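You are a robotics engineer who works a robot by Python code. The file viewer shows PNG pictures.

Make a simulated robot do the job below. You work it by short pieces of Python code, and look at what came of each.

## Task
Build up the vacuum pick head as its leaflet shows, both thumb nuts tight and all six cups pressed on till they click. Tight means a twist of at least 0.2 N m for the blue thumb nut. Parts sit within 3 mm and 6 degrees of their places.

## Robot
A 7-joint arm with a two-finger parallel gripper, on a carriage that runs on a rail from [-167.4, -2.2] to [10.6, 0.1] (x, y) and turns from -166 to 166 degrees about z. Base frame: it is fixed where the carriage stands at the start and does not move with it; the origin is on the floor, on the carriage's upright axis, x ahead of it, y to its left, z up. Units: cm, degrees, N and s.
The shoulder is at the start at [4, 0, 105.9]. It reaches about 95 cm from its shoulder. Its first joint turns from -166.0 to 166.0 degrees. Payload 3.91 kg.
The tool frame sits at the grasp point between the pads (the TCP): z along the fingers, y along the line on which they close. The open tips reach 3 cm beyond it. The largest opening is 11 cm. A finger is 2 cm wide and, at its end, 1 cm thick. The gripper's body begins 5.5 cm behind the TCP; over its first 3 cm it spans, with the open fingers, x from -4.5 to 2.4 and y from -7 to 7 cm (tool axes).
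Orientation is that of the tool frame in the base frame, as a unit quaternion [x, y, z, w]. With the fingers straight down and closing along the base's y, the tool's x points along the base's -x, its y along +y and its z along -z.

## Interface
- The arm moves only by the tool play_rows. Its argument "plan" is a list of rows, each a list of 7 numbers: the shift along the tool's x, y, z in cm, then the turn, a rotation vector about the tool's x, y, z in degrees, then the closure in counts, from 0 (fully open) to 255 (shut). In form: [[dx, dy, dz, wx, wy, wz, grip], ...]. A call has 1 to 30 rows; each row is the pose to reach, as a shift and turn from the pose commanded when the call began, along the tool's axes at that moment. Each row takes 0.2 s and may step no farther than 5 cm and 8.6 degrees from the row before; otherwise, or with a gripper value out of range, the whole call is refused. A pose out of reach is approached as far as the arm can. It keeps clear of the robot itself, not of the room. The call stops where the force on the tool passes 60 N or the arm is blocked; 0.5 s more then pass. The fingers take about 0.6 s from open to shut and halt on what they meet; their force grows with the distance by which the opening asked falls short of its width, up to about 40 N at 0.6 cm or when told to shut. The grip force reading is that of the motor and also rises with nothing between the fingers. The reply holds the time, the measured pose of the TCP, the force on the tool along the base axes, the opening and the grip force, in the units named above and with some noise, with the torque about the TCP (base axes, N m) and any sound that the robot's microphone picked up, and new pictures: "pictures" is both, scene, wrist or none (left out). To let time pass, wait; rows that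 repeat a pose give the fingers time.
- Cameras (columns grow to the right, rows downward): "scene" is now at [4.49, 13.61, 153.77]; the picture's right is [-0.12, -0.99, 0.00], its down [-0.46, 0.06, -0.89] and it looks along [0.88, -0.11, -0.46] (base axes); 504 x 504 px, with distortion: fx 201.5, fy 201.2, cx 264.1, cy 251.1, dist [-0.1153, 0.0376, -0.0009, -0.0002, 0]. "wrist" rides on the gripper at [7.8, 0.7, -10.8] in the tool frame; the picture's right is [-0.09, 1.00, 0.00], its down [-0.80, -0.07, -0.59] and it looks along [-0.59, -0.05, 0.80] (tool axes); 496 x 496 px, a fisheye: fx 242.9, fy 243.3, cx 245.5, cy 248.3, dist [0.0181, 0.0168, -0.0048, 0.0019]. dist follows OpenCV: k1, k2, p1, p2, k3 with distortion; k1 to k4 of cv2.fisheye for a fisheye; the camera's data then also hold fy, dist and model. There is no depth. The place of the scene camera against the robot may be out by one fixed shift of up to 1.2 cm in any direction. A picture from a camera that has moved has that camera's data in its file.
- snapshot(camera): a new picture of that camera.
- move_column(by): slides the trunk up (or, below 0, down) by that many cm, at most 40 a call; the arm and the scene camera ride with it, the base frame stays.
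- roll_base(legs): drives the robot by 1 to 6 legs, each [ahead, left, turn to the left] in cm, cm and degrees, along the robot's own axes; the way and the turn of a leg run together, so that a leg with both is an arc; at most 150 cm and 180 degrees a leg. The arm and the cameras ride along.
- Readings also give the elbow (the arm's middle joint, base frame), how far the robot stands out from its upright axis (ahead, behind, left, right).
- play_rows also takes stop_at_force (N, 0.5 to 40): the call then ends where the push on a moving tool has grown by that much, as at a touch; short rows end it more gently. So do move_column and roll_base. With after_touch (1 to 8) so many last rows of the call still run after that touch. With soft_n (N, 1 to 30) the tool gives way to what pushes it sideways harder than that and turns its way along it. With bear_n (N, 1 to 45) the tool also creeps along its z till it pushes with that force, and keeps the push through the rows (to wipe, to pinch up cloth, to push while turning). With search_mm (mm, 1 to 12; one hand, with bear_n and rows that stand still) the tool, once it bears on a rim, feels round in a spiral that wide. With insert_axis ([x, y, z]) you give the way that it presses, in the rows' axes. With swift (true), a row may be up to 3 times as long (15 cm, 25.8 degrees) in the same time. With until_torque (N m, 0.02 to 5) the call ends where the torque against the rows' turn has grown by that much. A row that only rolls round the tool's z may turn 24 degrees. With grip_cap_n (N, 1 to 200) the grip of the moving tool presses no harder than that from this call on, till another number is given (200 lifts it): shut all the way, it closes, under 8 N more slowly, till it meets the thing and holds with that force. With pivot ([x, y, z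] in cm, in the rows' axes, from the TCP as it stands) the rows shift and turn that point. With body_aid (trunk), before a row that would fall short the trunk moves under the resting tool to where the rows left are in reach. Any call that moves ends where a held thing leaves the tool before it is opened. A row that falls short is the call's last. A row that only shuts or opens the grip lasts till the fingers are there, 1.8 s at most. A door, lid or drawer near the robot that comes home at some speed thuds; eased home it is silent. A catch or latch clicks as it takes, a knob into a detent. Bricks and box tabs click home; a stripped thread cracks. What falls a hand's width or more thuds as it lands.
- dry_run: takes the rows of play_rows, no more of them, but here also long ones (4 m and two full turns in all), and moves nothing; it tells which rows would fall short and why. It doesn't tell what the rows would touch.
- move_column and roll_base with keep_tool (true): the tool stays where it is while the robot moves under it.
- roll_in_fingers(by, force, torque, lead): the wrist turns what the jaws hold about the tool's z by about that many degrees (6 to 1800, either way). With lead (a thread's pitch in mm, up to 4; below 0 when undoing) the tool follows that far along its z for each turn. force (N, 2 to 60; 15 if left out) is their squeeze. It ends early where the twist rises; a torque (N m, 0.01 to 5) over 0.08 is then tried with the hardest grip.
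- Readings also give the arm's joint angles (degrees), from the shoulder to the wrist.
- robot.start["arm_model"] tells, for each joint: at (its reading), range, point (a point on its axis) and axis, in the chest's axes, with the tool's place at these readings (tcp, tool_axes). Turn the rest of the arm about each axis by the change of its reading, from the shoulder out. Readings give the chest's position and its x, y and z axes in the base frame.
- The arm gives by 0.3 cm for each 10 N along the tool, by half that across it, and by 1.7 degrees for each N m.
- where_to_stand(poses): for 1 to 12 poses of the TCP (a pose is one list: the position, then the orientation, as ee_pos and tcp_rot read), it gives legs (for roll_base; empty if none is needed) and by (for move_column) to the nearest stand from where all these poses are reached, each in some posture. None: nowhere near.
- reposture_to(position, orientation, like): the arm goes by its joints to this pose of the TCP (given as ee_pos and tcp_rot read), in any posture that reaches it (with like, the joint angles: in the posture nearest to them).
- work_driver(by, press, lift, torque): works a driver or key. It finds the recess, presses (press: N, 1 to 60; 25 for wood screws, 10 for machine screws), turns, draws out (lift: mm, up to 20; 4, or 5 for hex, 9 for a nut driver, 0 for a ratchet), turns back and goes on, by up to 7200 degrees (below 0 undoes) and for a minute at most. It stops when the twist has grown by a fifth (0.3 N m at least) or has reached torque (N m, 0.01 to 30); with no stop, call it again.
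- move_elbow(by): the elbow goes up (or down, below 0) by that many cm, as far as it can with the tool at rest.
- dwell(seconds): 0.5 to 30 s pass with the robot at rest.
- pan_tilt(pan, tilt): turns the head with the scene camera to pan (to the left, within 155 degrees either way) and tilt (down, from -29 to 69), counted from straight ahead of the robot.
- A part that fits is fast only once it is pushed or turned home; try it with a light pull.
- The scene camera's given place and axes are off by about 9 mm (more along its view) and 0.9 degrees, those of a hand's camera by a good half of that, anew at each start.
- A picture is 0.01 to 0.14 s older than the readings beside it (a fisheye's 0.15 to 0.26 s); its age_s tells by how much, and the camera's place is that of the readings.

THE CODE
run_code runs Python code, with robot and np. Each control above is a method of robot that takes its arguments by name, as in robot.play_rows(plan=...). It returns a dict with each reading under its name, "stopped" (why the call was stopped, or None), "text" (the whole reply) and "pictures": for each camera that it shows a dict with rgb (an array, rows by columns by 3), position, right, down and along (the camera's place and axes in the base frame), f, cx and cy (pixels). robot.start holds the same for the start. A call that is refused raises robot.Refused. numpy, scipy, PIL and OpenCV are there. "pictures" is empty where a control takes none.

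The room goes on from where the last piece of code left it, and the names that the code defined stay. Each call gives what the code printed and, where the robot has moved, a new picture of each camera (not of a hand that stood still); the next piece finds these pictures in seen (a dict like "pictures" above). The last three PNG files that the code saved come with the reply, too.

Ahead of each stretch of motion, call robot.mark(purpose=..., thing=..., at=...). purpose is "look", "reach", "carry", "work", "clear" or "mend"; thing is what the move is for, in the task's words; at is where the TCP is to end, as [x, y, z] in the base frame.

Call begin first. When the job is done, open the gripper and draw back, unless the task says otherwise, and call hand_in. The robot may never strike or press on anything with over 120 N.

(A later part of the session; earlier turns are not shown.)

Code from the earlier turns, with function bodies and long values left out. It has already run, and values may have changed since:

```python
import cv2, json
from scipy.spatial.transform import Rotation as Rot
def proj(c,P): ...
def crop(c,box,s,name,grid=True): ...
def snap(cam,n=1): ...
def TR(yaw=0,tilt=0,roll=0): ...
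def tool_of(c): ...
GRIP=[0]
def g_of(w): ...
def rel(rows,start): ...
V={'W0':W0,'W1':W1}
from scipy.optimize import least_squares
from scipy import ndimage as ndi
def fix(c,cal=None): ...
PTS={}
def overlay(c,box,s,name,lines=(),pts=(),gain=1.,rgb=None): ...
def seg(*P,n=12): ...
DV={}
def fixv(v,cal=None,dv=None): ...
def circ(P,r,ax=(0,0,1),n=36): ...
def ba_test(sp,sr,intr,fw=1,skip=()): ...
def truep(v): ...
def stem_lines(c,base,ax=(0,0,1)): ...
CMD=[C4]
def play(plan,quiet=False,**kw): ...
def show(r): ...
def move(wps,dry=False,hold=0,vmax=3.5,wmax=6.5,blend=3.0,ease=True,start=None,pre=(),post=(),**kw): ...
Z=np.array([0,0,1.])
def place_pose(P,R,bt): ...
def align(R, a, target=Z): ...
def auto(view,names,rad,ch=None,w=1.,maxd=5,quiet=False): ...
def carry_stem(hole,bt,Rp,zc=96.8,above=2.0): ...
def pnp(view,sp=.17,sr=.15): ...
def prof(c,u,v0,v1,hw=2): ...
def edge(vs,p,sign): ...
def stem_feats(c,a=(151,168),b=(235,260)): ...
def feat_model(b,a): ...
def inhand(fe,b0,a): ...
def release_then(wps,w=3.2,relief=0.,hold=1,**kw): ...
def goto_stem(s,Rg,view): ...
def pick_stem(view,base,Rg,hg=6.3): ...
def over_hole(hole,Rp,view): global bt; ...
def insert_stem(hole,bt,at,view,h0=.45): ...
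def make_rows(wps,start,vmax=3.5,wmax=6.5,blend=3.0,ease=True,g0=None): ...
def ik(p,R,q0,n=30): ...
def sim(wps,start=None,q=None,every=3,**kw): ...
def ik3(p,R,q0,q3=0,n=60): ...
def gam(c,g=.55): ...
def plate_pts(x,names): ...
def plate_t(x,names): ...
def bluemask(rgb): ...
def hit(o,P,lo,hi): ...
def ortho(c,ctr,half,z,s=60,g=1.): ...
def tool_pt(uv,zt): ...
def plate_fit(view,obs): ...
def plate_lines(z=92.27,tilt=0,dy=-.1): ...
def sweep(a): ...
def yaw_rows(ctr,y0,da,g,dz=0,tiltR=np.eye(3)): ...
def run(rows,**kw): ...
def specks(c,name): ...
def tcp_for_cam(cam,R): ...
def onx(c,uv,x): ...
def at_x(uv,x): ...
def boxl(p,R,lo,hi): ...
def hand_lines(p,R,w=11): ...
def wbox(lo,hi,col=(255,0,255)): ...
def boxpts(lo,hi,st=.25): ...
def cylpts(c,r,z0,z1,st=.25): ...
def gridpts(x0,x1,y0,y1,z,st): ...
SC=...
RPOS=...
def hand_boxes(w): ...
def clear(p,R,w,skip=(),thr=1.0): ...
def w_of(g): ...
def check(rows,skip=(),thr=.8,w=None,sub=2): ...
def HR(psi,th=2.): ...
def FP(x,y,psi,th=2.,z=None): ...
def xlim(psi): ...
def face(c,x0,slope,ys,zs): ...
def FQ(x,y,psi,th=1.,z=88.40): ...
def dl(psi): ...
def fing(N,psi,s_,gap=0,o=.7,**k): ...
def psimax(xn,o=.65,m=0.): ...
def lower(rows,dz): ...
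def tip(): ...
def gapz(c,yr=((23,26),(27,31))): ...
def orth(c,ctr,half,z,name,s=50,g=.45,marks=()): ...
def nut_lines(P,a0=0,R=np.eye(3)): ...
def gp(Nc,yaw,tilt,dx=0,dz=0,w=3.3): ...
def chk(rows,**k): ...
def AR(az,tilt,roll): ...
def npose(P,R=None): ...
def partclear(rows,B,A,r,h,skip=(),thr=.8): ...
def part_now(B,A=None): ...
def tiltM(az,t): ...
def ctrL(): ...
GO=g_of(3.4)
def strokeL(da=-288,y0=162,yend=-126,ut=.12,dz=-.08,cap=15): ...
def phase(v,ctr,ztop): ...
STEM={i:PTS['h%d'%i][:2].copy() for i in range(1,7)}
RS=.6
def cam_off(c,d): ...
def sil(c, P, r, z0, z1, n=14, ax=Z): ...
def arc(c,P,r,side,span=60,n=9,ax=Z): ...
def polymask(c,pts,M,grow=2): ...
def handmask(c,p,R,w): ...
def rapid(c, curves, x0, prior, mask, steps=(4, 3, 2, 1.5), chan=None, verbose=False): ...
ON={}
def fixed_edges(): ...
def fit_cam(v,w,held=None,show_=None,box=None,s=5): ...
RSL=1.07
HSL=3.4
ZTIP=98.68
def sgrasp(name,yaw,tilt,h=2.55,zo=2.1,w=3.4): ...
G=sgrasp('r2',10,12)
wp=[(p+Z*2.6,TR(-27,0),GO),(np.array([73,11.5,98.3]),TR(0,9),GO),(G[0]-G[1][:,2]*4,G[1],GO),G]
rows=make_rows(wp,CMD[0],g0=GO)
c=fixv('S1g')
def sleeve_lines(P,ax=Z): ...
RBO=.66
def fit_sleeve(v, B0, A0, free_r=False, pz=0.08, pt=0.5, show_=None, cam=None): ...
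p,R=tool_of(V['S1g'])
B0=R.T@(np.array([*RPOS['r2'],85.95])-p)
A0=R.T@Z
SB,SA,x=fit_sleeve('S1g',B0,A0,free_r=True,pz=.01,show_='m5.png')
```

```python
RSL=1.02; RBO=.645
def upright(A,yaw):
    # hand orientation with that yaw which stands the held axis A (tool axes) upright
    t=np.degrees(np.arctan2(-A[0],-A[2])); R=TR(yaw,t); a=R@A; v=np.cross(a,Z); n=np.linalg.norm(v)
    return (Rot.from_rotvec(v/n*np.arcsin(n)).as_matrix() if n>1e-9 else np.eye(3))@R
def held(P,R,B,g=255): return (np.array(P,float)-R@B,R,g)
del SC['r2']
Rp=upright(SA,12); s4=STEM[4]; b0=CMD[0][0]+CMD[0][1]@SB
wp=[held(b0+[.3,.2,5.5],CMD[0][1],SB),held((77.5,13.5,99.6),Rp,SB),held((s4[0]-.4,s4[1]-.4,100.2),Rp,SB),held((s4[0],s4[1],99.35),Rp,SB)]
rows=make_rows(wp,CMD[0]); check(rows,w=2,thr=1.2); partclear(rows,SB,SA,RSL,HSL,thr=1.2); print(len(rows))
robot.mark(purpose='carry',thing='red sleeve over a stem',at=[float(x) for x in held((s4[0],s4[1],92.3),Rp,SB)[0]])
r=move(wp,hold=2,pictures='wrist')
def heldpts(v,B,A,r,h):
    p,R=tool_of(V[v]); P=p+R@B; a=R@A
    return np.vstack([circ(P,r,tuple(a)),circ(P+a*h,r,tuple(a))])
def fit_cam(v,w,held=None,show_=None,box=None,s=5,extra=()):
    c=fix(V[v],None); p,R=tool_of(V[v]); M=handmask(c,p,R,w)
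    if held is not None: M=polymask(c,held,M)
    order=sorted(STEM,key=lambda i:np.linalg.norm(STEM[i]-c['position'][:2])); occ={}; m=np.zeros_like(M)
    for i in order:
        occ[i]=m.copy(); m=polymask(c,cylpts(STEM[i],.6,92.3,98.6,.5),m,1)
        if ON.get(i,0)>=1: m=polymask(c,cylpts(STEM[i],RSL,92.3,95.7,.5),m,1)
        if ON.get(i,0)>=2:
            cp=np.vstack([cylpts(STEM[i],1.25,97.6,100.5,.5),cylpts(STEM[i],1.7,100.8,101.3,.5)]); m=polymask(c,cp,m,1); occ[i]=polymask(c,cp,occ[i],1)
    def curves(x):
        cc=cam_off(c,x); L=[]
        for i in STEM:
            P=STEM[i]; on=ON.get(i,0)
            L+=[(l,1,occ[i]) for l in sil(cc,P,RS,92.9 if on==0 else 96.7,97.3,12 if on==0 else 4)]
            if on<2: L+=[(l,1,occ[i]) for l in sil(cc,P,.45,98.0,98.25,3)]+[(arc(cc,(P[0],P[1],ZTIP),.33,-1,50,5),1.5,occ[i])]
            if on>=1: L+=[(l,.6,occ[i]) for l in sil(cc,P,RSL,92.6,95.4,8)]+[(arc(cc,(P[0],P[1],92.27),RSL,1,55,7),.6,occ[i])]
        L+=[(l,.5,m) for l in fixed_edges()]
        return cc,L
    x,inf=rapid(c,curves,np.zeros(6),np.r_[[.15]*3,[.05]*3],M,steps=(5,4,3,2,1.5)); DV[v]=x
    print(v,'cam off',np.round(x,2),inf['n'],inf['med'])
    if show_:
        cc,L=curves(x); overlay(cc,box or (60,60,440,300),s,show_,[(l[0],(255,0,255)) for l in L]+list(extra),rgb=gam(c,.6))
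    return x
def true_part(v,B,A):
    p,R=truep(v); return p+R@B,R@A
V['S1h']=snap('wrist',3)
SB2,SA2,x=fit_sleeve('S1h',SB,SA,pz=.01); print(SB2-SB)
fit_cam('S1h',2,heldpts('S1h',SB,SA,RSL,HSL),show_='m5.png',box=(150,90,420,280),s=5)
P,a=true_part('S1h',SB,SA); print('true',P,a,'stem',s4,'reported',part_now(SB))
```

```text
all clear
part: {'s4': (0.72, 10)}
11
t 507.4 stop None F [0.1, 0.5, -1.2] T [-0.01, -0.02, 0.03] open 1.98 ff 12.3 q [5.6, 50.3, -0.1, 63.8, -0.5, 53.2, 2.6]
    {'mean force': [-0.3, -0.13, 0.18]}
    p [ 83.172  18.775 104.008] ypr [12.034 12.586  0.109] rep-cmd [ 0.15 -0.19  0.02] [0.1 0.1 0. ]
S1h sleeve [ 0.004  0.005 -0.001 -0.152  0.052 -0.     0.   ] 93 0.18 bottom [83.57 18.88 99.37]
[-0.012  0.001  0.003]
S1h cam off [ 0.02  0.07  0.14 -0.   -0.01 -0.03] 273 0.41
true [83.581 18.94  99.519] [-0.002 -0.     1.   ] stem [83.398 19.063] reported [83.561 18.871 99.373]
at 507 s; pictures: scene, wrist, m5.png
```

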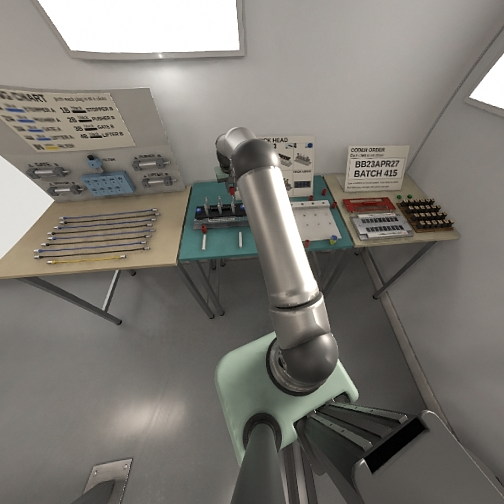

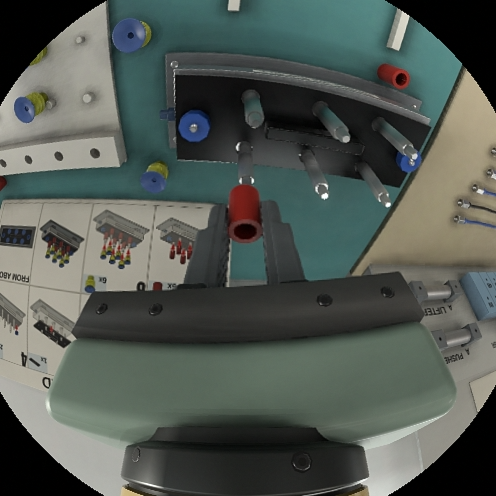

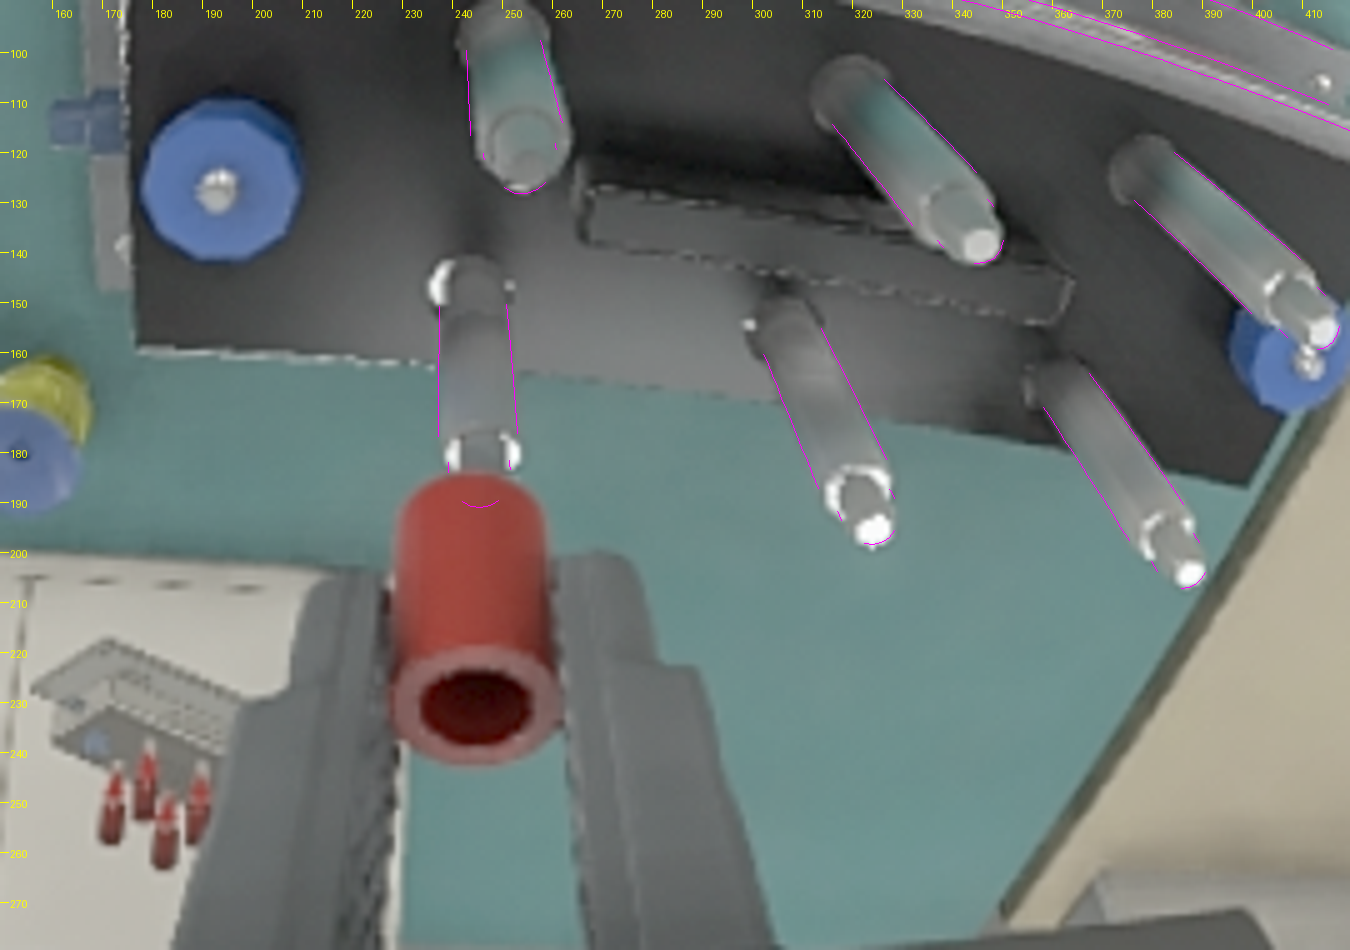

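```python
def tp(v,B):
    # true place of a held point now: the reading plus the offset found in picture v
    p0,R0_=tool_of(V[v]); pt,Rt=truep(v); return part_now(B)+(pt+Rt@B)-(p0+R0_@B)
def shift(d,fr=(.6,1,1),**kw):
    return run([(CMD[0][0]+np.array(d)*f,CMD[0][1],GRIP[0]) for f in fr],**kw)
n=tp('S1h',SB); shift(np.r_[(s4-n[:2])*.7,98.9-n[2]],fr=(.7,1),quiet=True)
n=tp('S1h',SB); print(n); d=np.r_[(s4-n[:2])*.7,0]; p0=CMD[0][0]+d
hs=np.r_[.3,.6,.9,1.2,1.5,np.arange(2,n[2]-92.27-.3,.5),n[2]-92.27-.2,n[2]-92.27+.05,n[2]-92.27+.3]
r=run([(p0-Z*h,CMD[0][1],255) for h in hs],stop_at_force=5,pictures='wrist'); print(tp('S1h',SB))
```

```text
[83.492 19.187 98.816]
t 512.4 stop stopped in row 17: the force on the tool changed by as much as was asked; the commanded pose now lies on the row's line, as far along as the tool got F [0.7, 0.2, 0.4] T [0.0, -0.01, 0.03] open 1.98 ff 12.0 q [5.4, 54.8, -0.2, 67.0, -0.5, 45.5, 2.7]
    {'stopped in row 17': "the force on the tool changed by as much as was asked; the commanded pose now lies on the row's line, as far along as the tool got"}
    p [82.77  18.853 97.077] ypr [12.103 12.693  0.017] rep-cmd [-0.05 -0.12  0.56] [ 0.1  0.2 -0.1]
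[83.188 19.014 92.589]
at 512 s; pictures: scene, wrist
```

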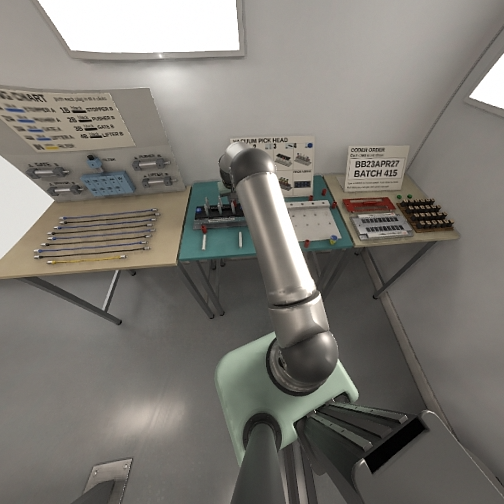

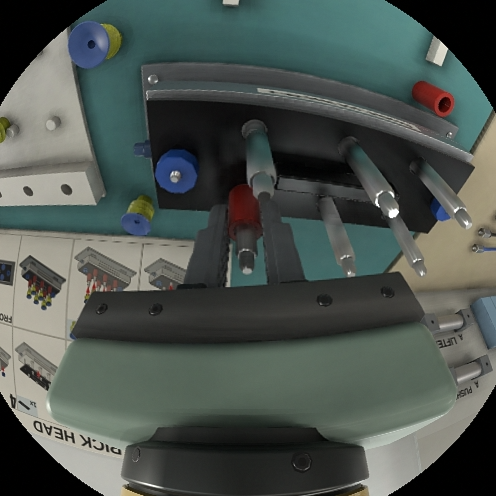

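```python
V['S1i']=snap('wrist',3)
P,a=true_part('S1h',SB,SA)
fit_cam('S1i',2,heldpts('S1i',SB,SA,RSL,HSL),show_='m5.png',box=(150,100,420,290),s=5,extra=sleeve_lines((*STEM[4],92.27)))
P,a=true_part('S1i',SB,SA); print('true',P,a,'stem',s4,'reported',part_now(SB))
```

```text
S1i cam off [ 0.02 -0.    0.07 -0.02 -0.43 -0.16] 248 0.47
true [83.296 18.909 92.591] [-0.012  0.001  1.   ] stem [83.398 19.063] reported [83.168 18.945 92.443]
at 512 s; pictures: m5.png
```

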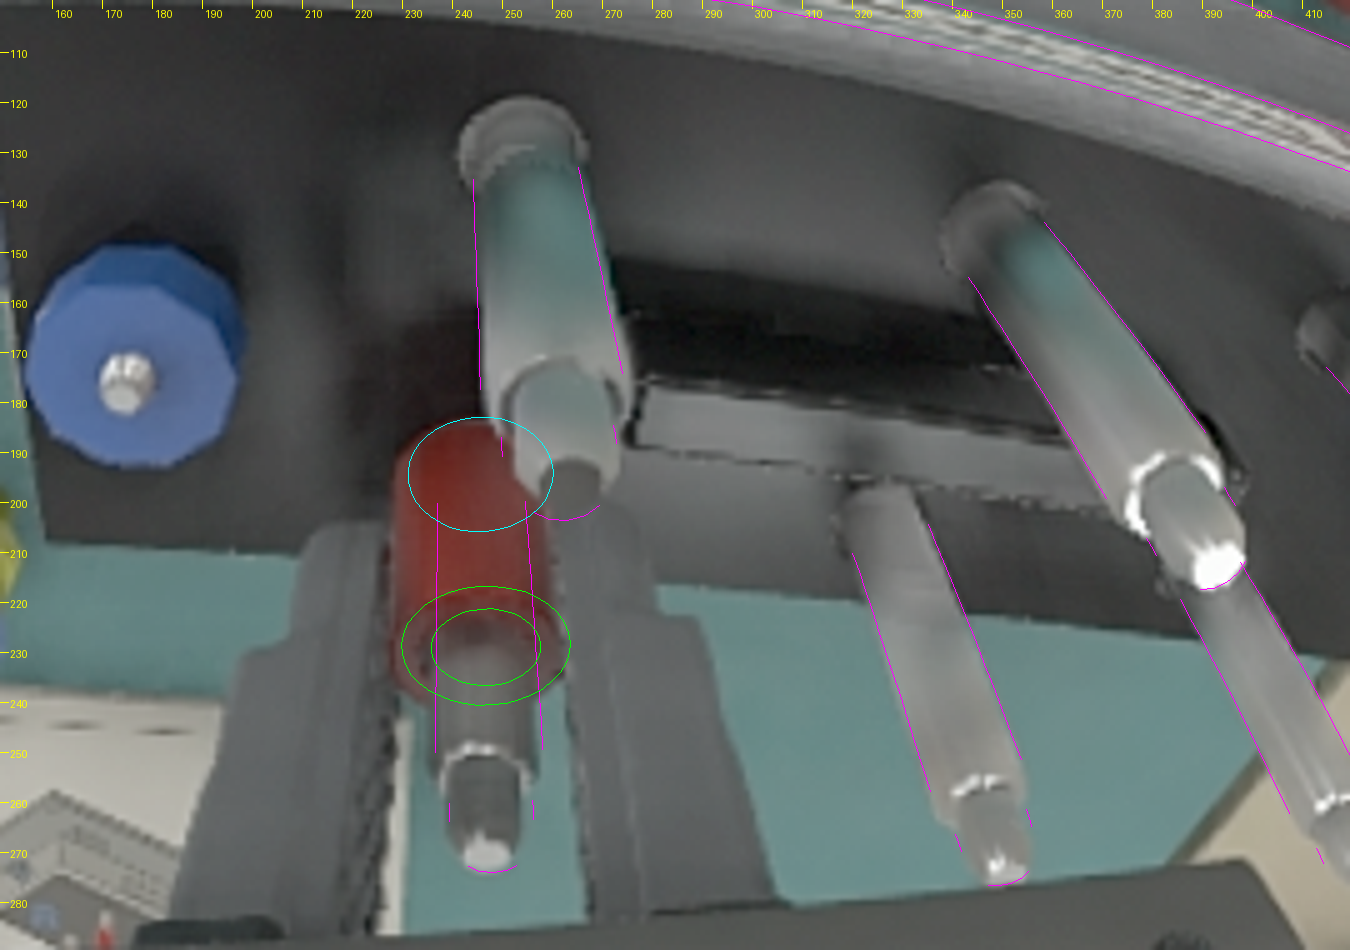

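```python
ON[4]=1; SC['sl4']=cylpts(STEM[4],1.02,92.27,95.7)
def pick_sleeve(name,yaw,tilt,via,tag,w0=3.1,app=4.,dry=False,**kw):
    G=sgrasp(name,yaw,tilt); 
    wp=via+[(G[0]-G[1][:,2]*app,G[1],G[2]),G]
    rows=make_rows(wp,CMD[0],g0=g_of(w0),**kw); check(rows,thr=1.0); print(len(rows))
    if dry: print(robot.dry_run(plan=rel(rows,CMD[0]))['text']); return
    robot.mark(purpose='reach',thing='red sleeve',at=[float(x) for x in G[0]])
    r=release_then(wp,w=w0,hold=0,**kw)
    if r['stopped']: return
    r=play([[0,0,0,0,0,0,255]]*2,grip_cap_n=15,pictures='wrist')
    V[tag]=snap('wrist',3); p,R=tool_of(V[tag]); B0=R.T@(np.array([*RPOS[name],85.93])-p)
    B,A,x=fit_sleeve(tag,B0,R.T@Z,pz=.02,show_='m5.png'); print(B,A); SC.pop(name,None); return B,A
p,R=CMD[0]
via=[(p+Z*5.9,R,g_of(3.1)),(np.array([80,22,103.6]),TR(11,12),GO),(np.array([72.8,31.5,102]),TR(10,12),GO)]
pick_sleeve('r1',10,12,via,'S2g',dry=True)
```

```text
tip+/sl4 0.46@0  tip-/sl4 0.61@0  tip-/r1 0.62@11  tip+/r1 0.63@12  tip-/s4 0.85@2  tip+/s4 0.88@0
13
every row is in reach
at 512 s; pictures: scene, wrist
```

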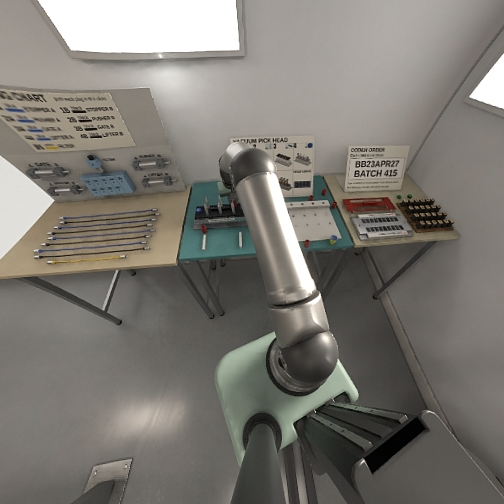

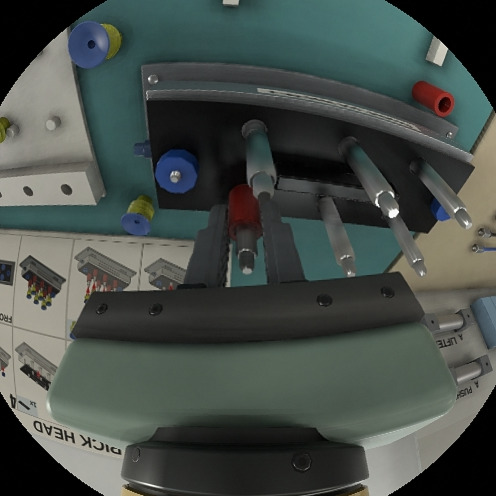

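```python
SB,SA=pick_sleeve('r1',10,12,via,'S2g')
```

```text
tip+/sl4 0.46@0  tip-/sl4 0.61@0  tip-/r1 0.62@11  tip+/r1 0.63@12  tip-/s4 0.85@2  tip+/s4 0.88@0
13
t 515.7 stop None F [0.0, 1.4, 0.6] T [-0.01, -0.02, 0.0] open 3.45 ff 0.0 q [-12.1, 56.2, -3.5, 76.2, -2.2, 36.5, 22.2]
    p [73.383 33.365 90.549] ypr [ 9.832 11.947 -0.017] rep-cmd [ 0.03 -0.09  0.07] [-0.2 -0.1 -0. ]
t 517.6 stop None F [0.2, 0.3, 0.5] T [-0.02, -0.01, 0.0] open 2.0 ff 12.0 q [-12.1, 56.2, -3.5, 76.2, -2.2, 36.5, 22.2]
    {'mean force': [0.32, 0.21, 0.06]}
    p [73.375 33.365 90.562] ypr [ 9.829 11.962 -0.014] rep-cmd [ 0.03 -0.09  0.09] [-0.2 -0.  -0. ]
S2g sleeve [-0.039 -0.076  0.16  -0.074  0.34  -0.     0.   ] 93 0.23 bottom [73.76 33.43 86.09]
[ 0.543 -0.002  4.456] [-0.206  0.006 -0.979]
at 518 s; pictures: scene, wrist, m5.png
```

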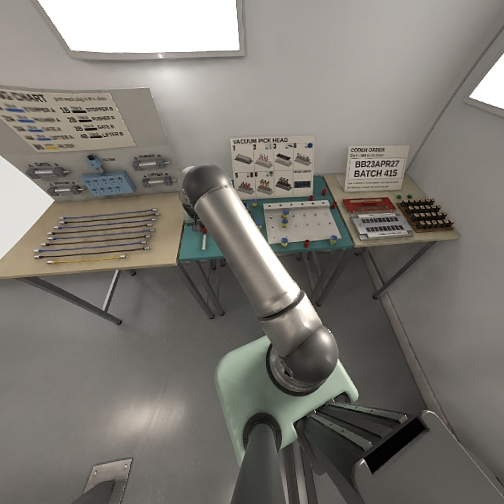

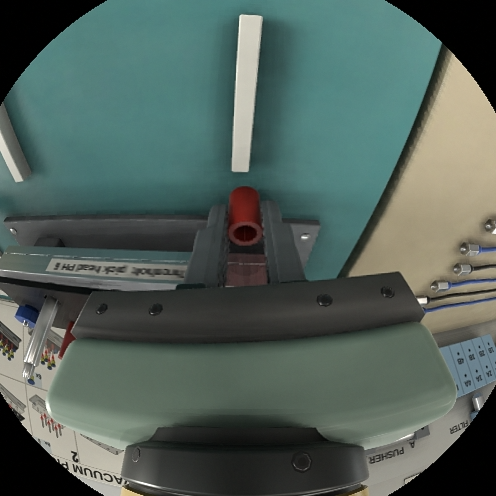

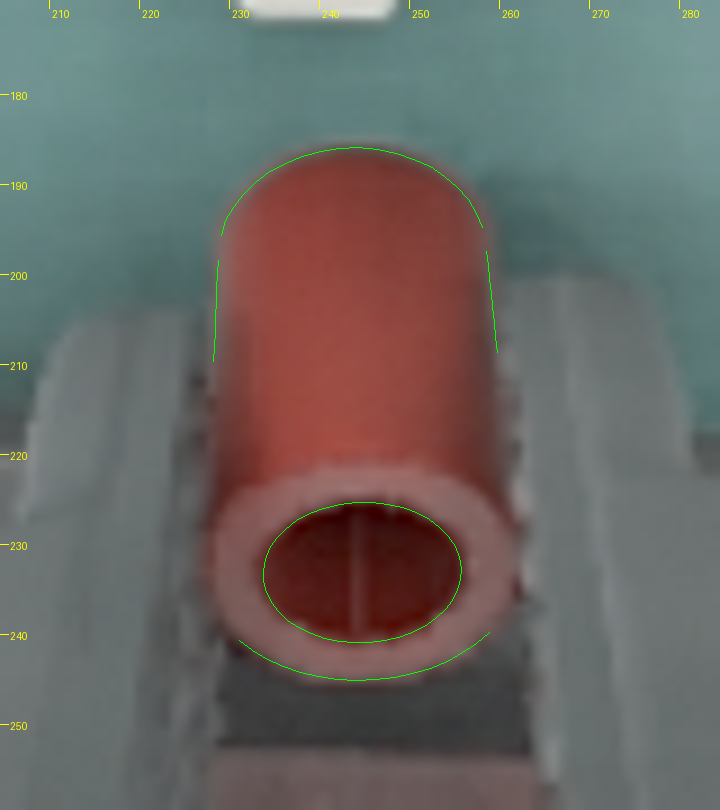

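```python
def edge_targets(img,cc,L,mask,rng):
    T=[];Nn=[];W=[]
    for P,w,m in L:
        uv=proj(cc,P); t=np.gradient(uv,axis=0); t/=np.linalg.norm(t,axis=1)[:,None]+1e-9; n=np.c_[-t[:,1],t[:,0]]
        iu=np.clip(np.round(uv).astype(int),0,495); ok=~(mask if m is None else mask|m)[iu[:,1],iu[:,0]]
        s=np.arange(-rng-.5,rng+.51,.25); Q=uv[:,None]+n[:,None]*s[None,:,None]
        I=np.stack([ndi.map_coordinates(img[...,k],[Q[...,1],Q[...,0]],order=1,mode='nearest') for k in range(3)],-1)
        g=np.linalg.norm(I[:,4:]-I[:,:-4],axis=2); s=s[2:-2]; gs=g*np.exp(-.5*(s/(rng*.9))**2)
        j=np.clip(gs.argmax(1),1,len(s)-2); i=np.arange(len(j))
        for it in range(3):
            up=g[i,np.clip(j+1,0,len(s)-1)]>g[i,j]; dn=g[i,np.clip(j-1,0,len(s)-1)]>g[i,j]; j=np.clip(j+up*1-(dn&~up)*1,1,len(s)-2)
        a,b,cq=g[i,j-1],g[i,j],g[i,j+1]
        sub=np.clip((a-cq)/(2*(a-2*b+cq)-1e-9),-1,1)*.25; ok&=b>5
        T.append(uv+n*(s[j]+sub)[:,None]);Nn.append(n);W.append(w*np.clip(b/18,0,1)*ok)
    return np.vstack(T),np.vstack(Nn),np.concatenate(W)
def prep(c): return 255*(ndi.gaussian_filter(c['rgb'].astype(float),(.6,.6,0))/255)**.8
def rapid(c,curves,x0,prior,mask,steps=(4,3,2,1.5),**k):
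    img=prep(c); x=np.array(x0,float); prior=np.array(prior,float)
    for rng in steps:
        cc,L=curves(x); T,Nn,W=edge_targets(img,cc,L,mask,rng)
        def f(x):
            cc,L=curves(x); return ((proj(cc,np.vstack([l[0] for l in L]))-T)*Nn).sum(1)
        r=f(x); J=np.stack([(f(x+np.eye(len(x))[j]*1e-3)-r)/1e-3 for j in range(len(x))],1); dx=np.zeros(len(x))
        for it in range(8):
            rr=r+J@dx; w=W**2/(1+(rr/max(.5,rng*.4))**2)/1.2**2
            H=J.T@(J*w[:,None])+np.diag(prior**-2.); dx=-np.linalg.solve(H,J.T@(w*r)+(x-x0)/prior**2)
        x=x+dx
    rr=(r+J@dx)[W>.3]
    return x,dict(n=len(rr),med=round(float(np.median(np.abs(rr))),2),sd=np.sqrt(np.diag(np.linalg.inv(H))))
def fit_sleeve(v,B0,A0,free_r=False,pz=.08,pt=.3,show_=None,ph=1e-3):
    c=fix(V[v],None); p,R=tool_of(V[v]); P0=p+R@B0; a0=R@A0
    M=np.zeros((496,496),bool); e1=np.cross(R[:,1],a0); e1/=np.linalg.norm(e1); e2=np.cross(a0,e1)
    def geo(x):
        a=a0+np.radians(x[3])*e1+np.radians(x[4])*e2; a/=np.linalg.norm(a); P=P0+x[0]*e1+x[1]*e2+x[2]*a0
        return P,a,P+a*(HSL+x[7])
    def curves(x):
        P,a,top=geo(x); ro=RSL+x[5]; ri=RBO+x[6]
        return c,[(circ(top,ri,tuple(a),n=40),1,None),(arc(c,top,ro,-1,55,16,a),1,None),(arc(c,P,ro,1,75,20,a),1,None)]+[(l,1,None) for l in sil(c,P,ro,.1,1.3,8,a)]
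    x,inf=rapid(c,curves,np.zeros(8),np.r_[.4,.4,pz,pt,pt,[.1 if free_r else .01]*2,ph],M)
    P,a,top=geo(x); print(v,'sleeve',np.round(x,3),inf['n'],inf['med'],'bottom',np.round(P,2))
    if show_: overlay(c,(205,170,285,260),9,show_,[(l[0],(0,255,0)) for l in curves(x)[1]],rgb=gam(c,.6))
    return R.T@(P-p),R.T@a,x
for v,n in(('S1g','r2'),('S2g','r1')):
    p,R=tool_of(V[v]); fit_sleeve(v,R.T@(np.array([*RPOS[n],85.9])-p),R.T@Z,free_r=True,pz=.01,ph=.3)
# stems' places from several settled pictures
def stem_refine(views,it=3):
    for k in range(it):
        acc={i:[np.zeros((2,2)),np.zeros(2)] for i in STEM}
        for v,w,on,heldp in views:
            keep=dict(ON); ON.clear(); ON.update(on)
            import io,contextlib
            with contextlib.redirect_stdout(io.StringIO() if k<it-1 else sys.stdout): x=fit_cam(v,w,heldp)
            c=cam_off(fix(V[v],None),x); p,R=tool_of(V[v]); M=handmask(fix(V[v],None),p,R,w); img=prep(c)
            if heldp is not None: M=polymask(fix(V[v],None),heldp,M)
            m=np.zeros_like(M)
            for i in sorted(STEM,key=lambda i:np.linalg.norm(STEM[i]-c['position'][:2])):
                def cv_(P): return [(l,1,m) for l in sil(c,P,RS,95.0 if not ON.get(i) else 96.7,97.4,10 if not ON.get(i) else 4)]+([(l,1,m) for l in sil(c,P,.45,98.0,98.25,3)]+[(arc(c,(P[0],P[1],ZTIP),.33,-1,50,5),1,m)] if ON.get(i,0)<2 else [])
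                T,Nn,W=edge_targets(img,c,cv_(STEM[i]),M,2.5)
                f=lambda P:((proj(c,np.vstack([l[0] for l in cv_(P)]))-T)*Nn).sum(1)
                r=f(STEM[i]); J=np.stack([(f(STEM[i]+e*1e-3)-r)/1e-3 for e in np.eye(2)],1); ww=W**2/(1+(r/1.2)**2)
                acc[i][0]+=J.T@(J*ww[:,None]); acc[i][1]+=J.T@(ww*r)
                m=polymask(c,cylpts(STEM[i],.6,92.3,98.6,.5),m,1)
                if ON.get(i,0)>=1: m=polymask(c,cylpts(STEM[i],RSL,92.3,95.7,.5),m,1)
            ON.clear(); ON.update(keep)
        D={i:-np.linalg.solve(acc[i][0]+np.eye(2)*300,acc[i][1]) for i in STEM}
        for i in STEM: STEM[i]=STEM[i]+D[i]
    print({i:np.round(STEM[i]-PTS['h%d'%i][:2],2).tolist() for i in STEM})
import sys
B1,A1=np.array([0.619,0.004,4.611]),np.array([-0.216,0.002,-0.976])
SV=[('W30',11,{},None),('W32',11,{},None),('W37',2.5,{},None),('W38',2.5,{},None),('W39',2.5,{},None),('W40',3.4,{},None),('W45',3.7,{},None),('S1h',2,{},heldpts('S1h',B1,A1,RSL,HSL)),('S1i',2,{4:1},None)]
stem_refine(SV,4)
for v in('S1h','S1i'): print(v,true_part(v,B1,A1),STEM[4])
```

```text
S1g sleeve [ 0.04  -0.103  0.     0.015  0.055 -0.001  0.01   0.025] 93 0.19 bottom [68.43  9.08 85.9 ]
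S2g sleeve [ 0.091 -0.094  0.    -0.001  0.075  0.008  0.026  0.063] 93 0.23 bottom [73.89 33.45 85.9 ]
W30 cam off [-0.1  -0.01 -0.07  0.01 -0.   -0.  ] 251 0.52
W32 cam off [-0.15  0.12 -0.06 -0.01 -0.   -0.  ] 221 0.45
W37 cam off [-0.07  0.02  0.09 -0.   -0.01 -0.01] 249 0.4
W38 cam off [-0.01  0.03  0.23  0.01 -0.   -0.02] 228 0.32
W39 cam off [-0.06  0.09  0.13  0.   -0.   -0.01] 195 0.3
W40 cam off [ 0.17  0.08  0.04  0.   -0.01  0.02] 163 0.29
W45 cam off [ 0.24 -0.07 -0.01 -0.   -0.01 -0.  ] 39 0.49
S1h cam off [ 0.02  0.08  0.15  0.01 -0.   -0.01] 272 0.27
S1i cam off [ 0.16  0.01  0.08 -0.01 -0.01  0.01] 263 0.36
{1: [-0.06, 0.06], 2: [0.03, -0.01], 3: [-0.01, 0.01], 4: [0.06, -0.0], 5: [0.02, -0.01], 6: [-0.02, -0.0]}
S1h (array([83.582, 18.95 , 99.519]), array([-0.002, -0.   ,  1.   ])) [83.453 19.062]
S1i (array([83.329, 18.958, 92.52 ]), array([-0.004,  0.001,  1.   ])) [83.453 19.062]
at 518 s; pictures: none, as the robot has not moved
```

```python
HSL=3.43; RBO=.66
p,R=tool_of(V['S2g']); SB,SA,x=fit_sleeve('S2g',R.T@(np.array([*RPOS['r1'],85.92])-p),R.T@Z,pz=.02)
def carry_sleeve(i,yaw,via,tag,dry=False,**kw):
    Rp=upright(SA,yaw); s=STEM[i]
    wp=[held(P,Rp if Rv is None else Rv,SB) for P,Rv in via]+[held((s[0],s[1],99.3),Rp,SB)]
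    rows=make_rows(wp,CMD[0],**kw); check(rows,w=2,thr=1.2); partclear(rows,SB,SA,RSL,HSL,thr=1.2); print(len(rows))
    if dry: print(robot.dry_run(plan=rel(rows+[held((s[0],s[1],z),Rp,SB) for z in(95.5,92.2)],CMD[0]))['text']); return
    robot.mark(purpose='carry',thing='red sleeve over a stem',at=[float(x) for x in held((s[0],s[1],92.3),Rp,SB)[0]])
    r=move(wp,hold=2,pictures='wrist',**kw)
    V[tag]=snap('wrist',3); B2,A2,x=fit_sleeve(tag,SB,SA,pz=.01)
    fit_cam(tag,2,heldpts(tag,SB,SA,RSL,HSL),show_='m5.png',box=(90,70,400,280),s=4)
    print('true',true_part(tag,SB,SA),'stem',s); return np.linalg.norm(B2-SB)
def slide_sleeve(i,tag):
    s=STEM[i]; n=tp(tag,SB); shift(np.r_[(s-n[:2])*.6,98.9-n[2]],fr=(.7,1),quiet=True)
    n=tp(tag,SB); print(n); d=np.r_[(s-n[:2])*.5,0]; p0=CMD[0][0]+d; H=n[2]-92.35
    hs=np.r_[.3,.6,.95,1.3,1.7,np.arange(2.2,H-.3,.5),H-.15,H+.1,H+.35]
    r=run([(p0-Z*h,CMD[0][1],255) for h in hs],stop_at_force=5,pictures='wrist'); n=tp(tag,SB); print(n); return n
b0=CMD[0][0]+CMD[0][1]@SB
via=[(b0+[-.2,0,6],CMD[0][1]),((75.2,33.2,99.9),None),((82.7,31.3,100.2),None)]
carry_sleeve(6,20,via,'S2h',dry=True)
```

```text
S2g sleeve [ 0.087 -0.095  0.004  0.058  0.071  0.004  0.003  0.   ] 93 0.23 bottom [73.88 33.45 85.92]
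all clear
part: {'base': (0.99, 0), 's6': (0.67, 9)}
10
every row is in reach
at 518 s; pictures: scene, wrist
```

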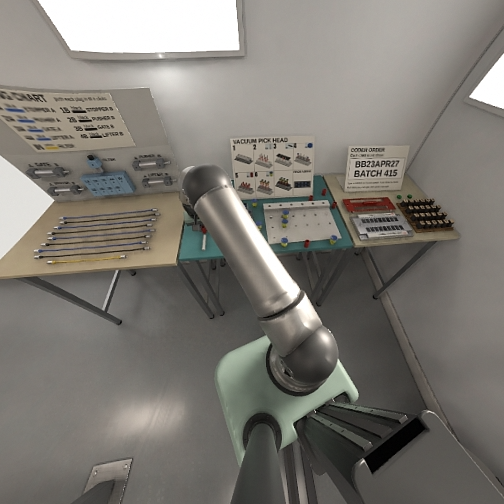

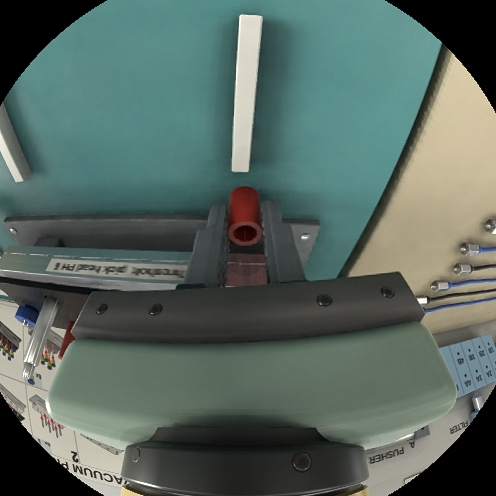

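```python
sl_=carry_sleeve(6,20,via,'S2h')
if sl_<.08 and np.linalg.norm(true_part('S2h',SB,SA)[0][:2]-STEM[6])<.5: n=slide_sleeve(6,'S2h')
```

```text
all clear
part: {'base': (0.99, 0), 's6': (0.67, 9)}
10
t 520.5 stop None F [0.3, -0.5, 0.8] T [0.02, 0.02, 0.02] open 2.0 ff 11.9 q [-3.1, 58.9, 1.3, 47.3, -2.1, 62.1, 4.5]
    {'mean force': [0.11, -0.06, -0.33]}
    p [ 82.973  30.909 103.88 ] ypr [19.841 11.716 -0.031] rep-cmd [ 0.25  0.02 -0.06] [-0.1 -0.3 -0.1]
S2h sleeve [-0.002  0.001  0.001  0.023  0.073  0.003  0.003  0.   ] 93 0.19 bottom [83.44 31.07 99.24]
S2h cam off [ 0.    0.01  0.17 -0.   -0.   -0.  ] 289 0.48
true (array([83.44 , 31.087, 99.41 ]), array([0.004, 0.003, 1.   ])) stem [83.214 31.068]
[83.262 31.161 98.782]
t 525.4 stop stopped in row 16: the force on the tool changed by as much as was asked; the commanded pose now lies on the row's line, as far along as the tool got F [0.1, 0.0, 0.5] T [-0.01, 0.0, 0.02] open 2.0 ff 12.1 q [-3.2, 62.2, 1.1, 52.1, -2.2, 53.4, 4.8]
    {'stopped in row 16': "the force on the tool changed by as much as was asked; the commanded pose now lies on the row's line, as far along as the tool got"}
    p [82.724 30.917 97.024] ypr [20.    12.273  0.033] rep-cmd [0.16 0.09 0.38] [ 0.   0.3 -0. ]
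[83.231 31.117 92.56 ]
at 525 s; pictures: scene, wrist, m5.png
```

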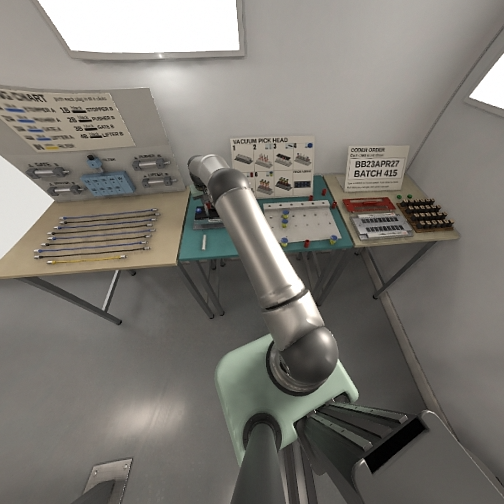

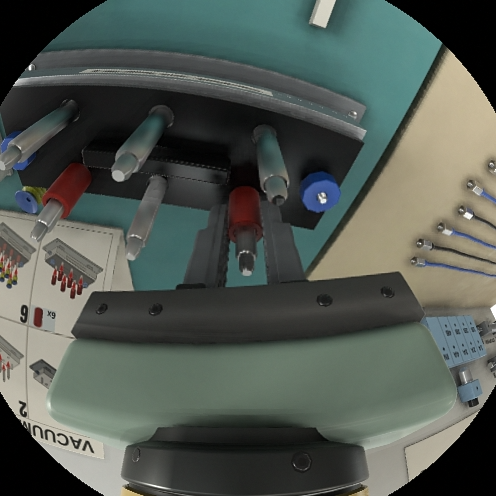

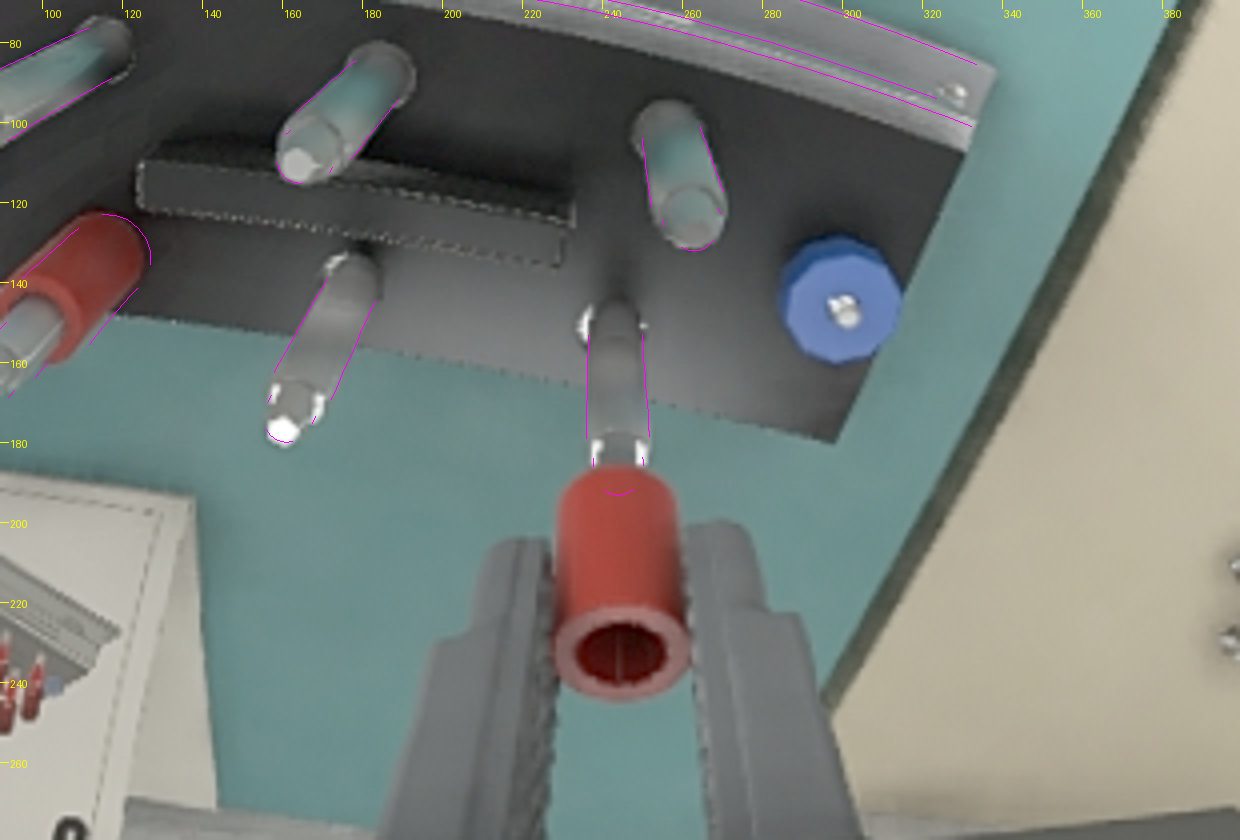

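```python
ON[6]=1; SC['sl6']=cylpts(STEM[6],1.02,92.27,95.7)
SC['tray']=gridpts(63.9,88.8,-29.6,4.3,86.45,.5); SC['rack']=boxpts((84.5,-29.6,86.4),(88.8,4.3,88.35),.4)
SC['pegs']=np.vstack([cylpts((x,y),.35,86.4,87.5) for x in(66,73.5,79.5) for y in np.arange(1.55,-28,-5.6)])
yy,zz=np.meshgrid(np.arange(-23.3,19.1,.7),np.arange(86,118,.7)); SC['leaflet']=np.c_[95.3+.53*(zz.ravel()-86),yy.ravel(),zz.ravel()]
p,R=CMD[0]
via=[(p+Z*5.9,R,g_of(3.1)),(np.array([79.5,26.5,103.8]),TR(16,12),GO),(np.array([71,12,102.5]),TR(6,12),GO),(np.array([61,-10,98.5]),TR(-12,12),GO)]
SB,SA=pick_sleeve('r3',-14,12,via,'S3g',vmax=4.2)
b0=CMD[0][0]+CMD[0][1]@SB
via=[(b0+[.2,.5,5.5],CMD[0][1]),((74,10,99.8),upright(SA,6)),((82.8,24.4,100.3),None)]
carry_sleeve(5,16,via,'S3h',dry=True,vmax=4.2)
```

```text
tip-/sl6 0.50@0  tip+/sl6 0.56@0  tip-/r3 0.62@15  tip+/r3 0.62@17  tip+/s6 0.91@1  tip-/s6 0.92@0
18
t 529.5 stop None F [0.1, 0.0, -1.7] T [0.02, 0.01, 0.04] open 3.46 ff 0.1 q [34.9, 37.2, -2.2, 119.1, 8.3, 12.1, -10.2]
    p [ 60.819 -12.233  90.377] ypr [-14.222  11.764   0.007] rep-cmd [-0.23  0.   -0.1 ] [-0.2 -0.2  0. ]
t 531.4 stop None F [0.5, 1.0, -0.2] T [0.02, -0.01, 0.03] open 2.0 ff 11.4 q [34.9, 37.2, -2.2, 119.1, 8.3, 12.0, -10.2]
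    {'mean force': [0.11, -0.1, 0.11]}
    p [ 60.824 -12.224  90.394] ypr [-14.226  11.801   0.014] rep-cmd [-0.22  0.01 -0.08] [-0.2 -0.2  0. ]
S3g sleeve [-0.162 -0.024 -0.007 -0.076 -0.026 -0.008 -0.006 -0.   ] 93 0.26 bottom [ 61.31 -12.32  85.92]
[0.433 0.021 4.477] [-0.203 -0.    -0.979]
all clear
part: {'s5': (0.67, 15)}
16
every row is in reach
at 531 s; pictures: scene, wrist, m5.png
```

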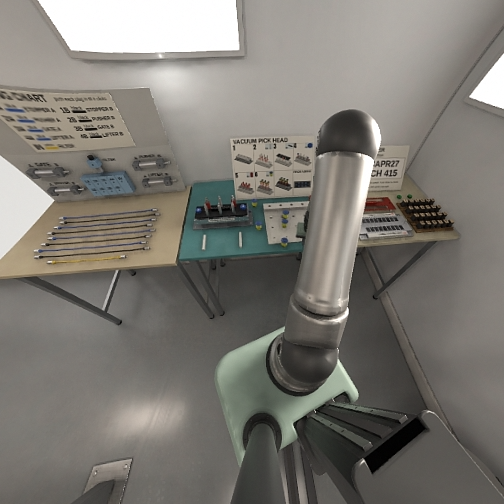

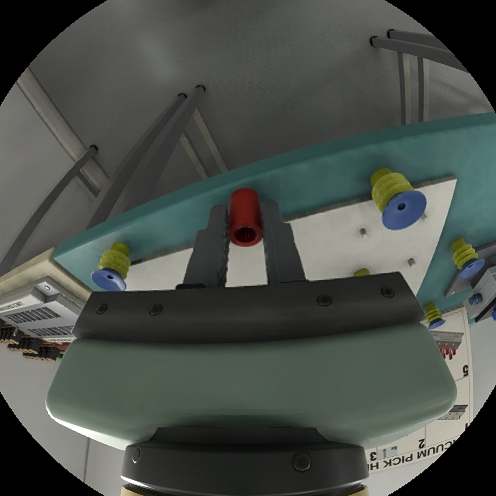

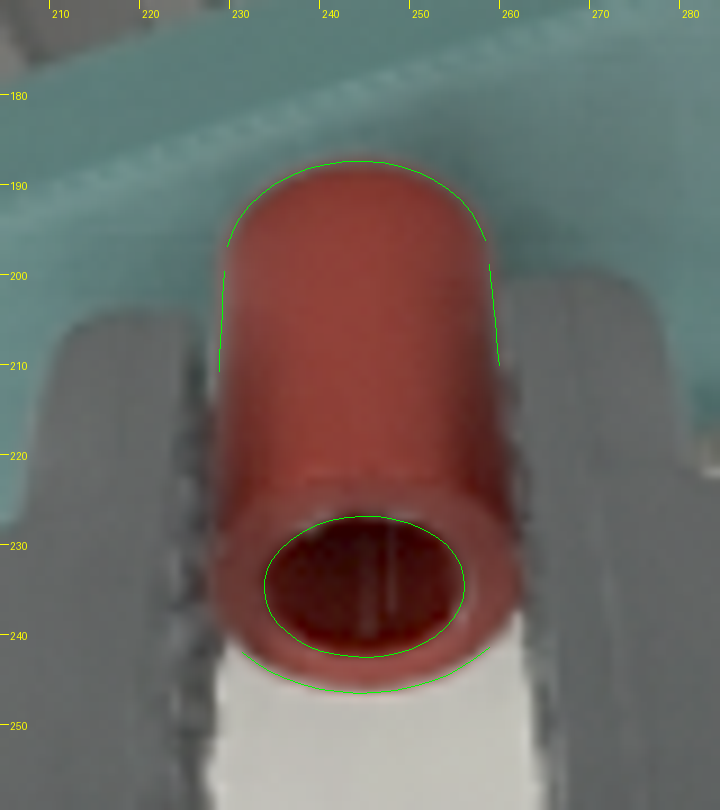

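```python
for v,n in(('S1g','r2'),('S2g','r1'),('S3g','r3')):
    p,R=tool_of(V[v]); B,A,x=fit_sleeve(v,R.T@(np.array([*RPOS[n],85.9])-p),R.T@Z,pz=.25); print(B)
p,R=tool_of(V['S3g']); SB,SA,x=fit_sleeve('S3g',R.T@(np.array([*RPOS['r3'],85.82])-p),R.T@Z,pz=.03); print(SB)
sl_=carry_sleeve(5,16,via,'S3h',vmax=4.2)
if sl_<.08 and np.linalg.norm(true_part('S3h',SB,SA)[0][:2]-STEM[5])<.5: n=slide_sleeve(5,'S3h')
```

```text
S1g sleeve [ 0.054 -0.105 -0.02   0.021  0.054  0.    -0.001 -0.   ] 93 0.19 bottom [68.44  9.09 85.88]
[0.588 0.003 4.689]
S2g sleeve [ 0.011 -0.087  0.111 -0.002  0.074  0.     0.001  0.   ] 93 0.24 bottom [73.81 33.45 86.01]
[0.515 0.007 4.543]
S3g sleeve [-0.027 -0.033 -0.127  0.025 -0.033 -0.001 -0.004  0.   ] 93 0.17 bottom [ 61.44 -12.37  85.77]
[0.33  0.012 4.651]
S3g sleeve [-0.063 -0.03  -0.006 -0.004 -0.031 -0.003 -0.005 -0.   ] 93 0.18 bottom [ 61.4  -12.35  85.81]
[0.358 0.015 4.604]
all clear
part: {'s5': (0.67, 15)}
16
t 535.2 stop None F [-0.1, 0.4, 0.3] T [-0.03, 0.0, 0.02] open 2.0 ff 12.4 q [0.6, 54.0, -0.2, 56.8, -0.8, 57.9, 3.8]
    {'mean force': [0.13, -0.36, 0.32]}
    p [ 82.701  24.989 103.861] ypr [15.808 11.241 -0.189] rep-cmd [-0.05  0.1  -0.02] [-0.2 -0.6 -0.2]
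S3h sleeve [ 0.007  0.004 -0.    -0.019  0.074 -0.002  0.    -0.   ] 93 0.19 bottom [83.23 25.14 99.28]
S3h cam off [ 0.1  -0.03  0.17 -0.   -0.01 -0.  ] 291 0.5
true (array([83.323, 25.107, 99.446]), array([0.008, 0.006, 1.   ])) stem [83.318 25.062]
[83.485 24.939 98.976]
t 537.8 stop stopped in row 6: the force on the tool changed by as much as was asked; the commanded pose now lies on the row's line, as far along as the tool got F [0.7, 0.1, 0.3] T [-0.02, -0.04, 0.01] open 2.0 ff 12.2 q [0.6, 54.6, -0.2, 58.7, -0.8, 55.2, 3.9]
    {'stopped in row 6': "the force on the tool changed by as much as was asked; the commanded pose now lies on the row's line, as far along as the tool got"}
    p [ 82.611  24.967 101.999] ypr [15.68  11.484  0.027] rep-cmd [-0.06  0.05  5.64] [-0.3 -0.3  0. ]
[83.249 25.107 97.587]
at 538 s; pictures: scene, wrist, m5.png
```

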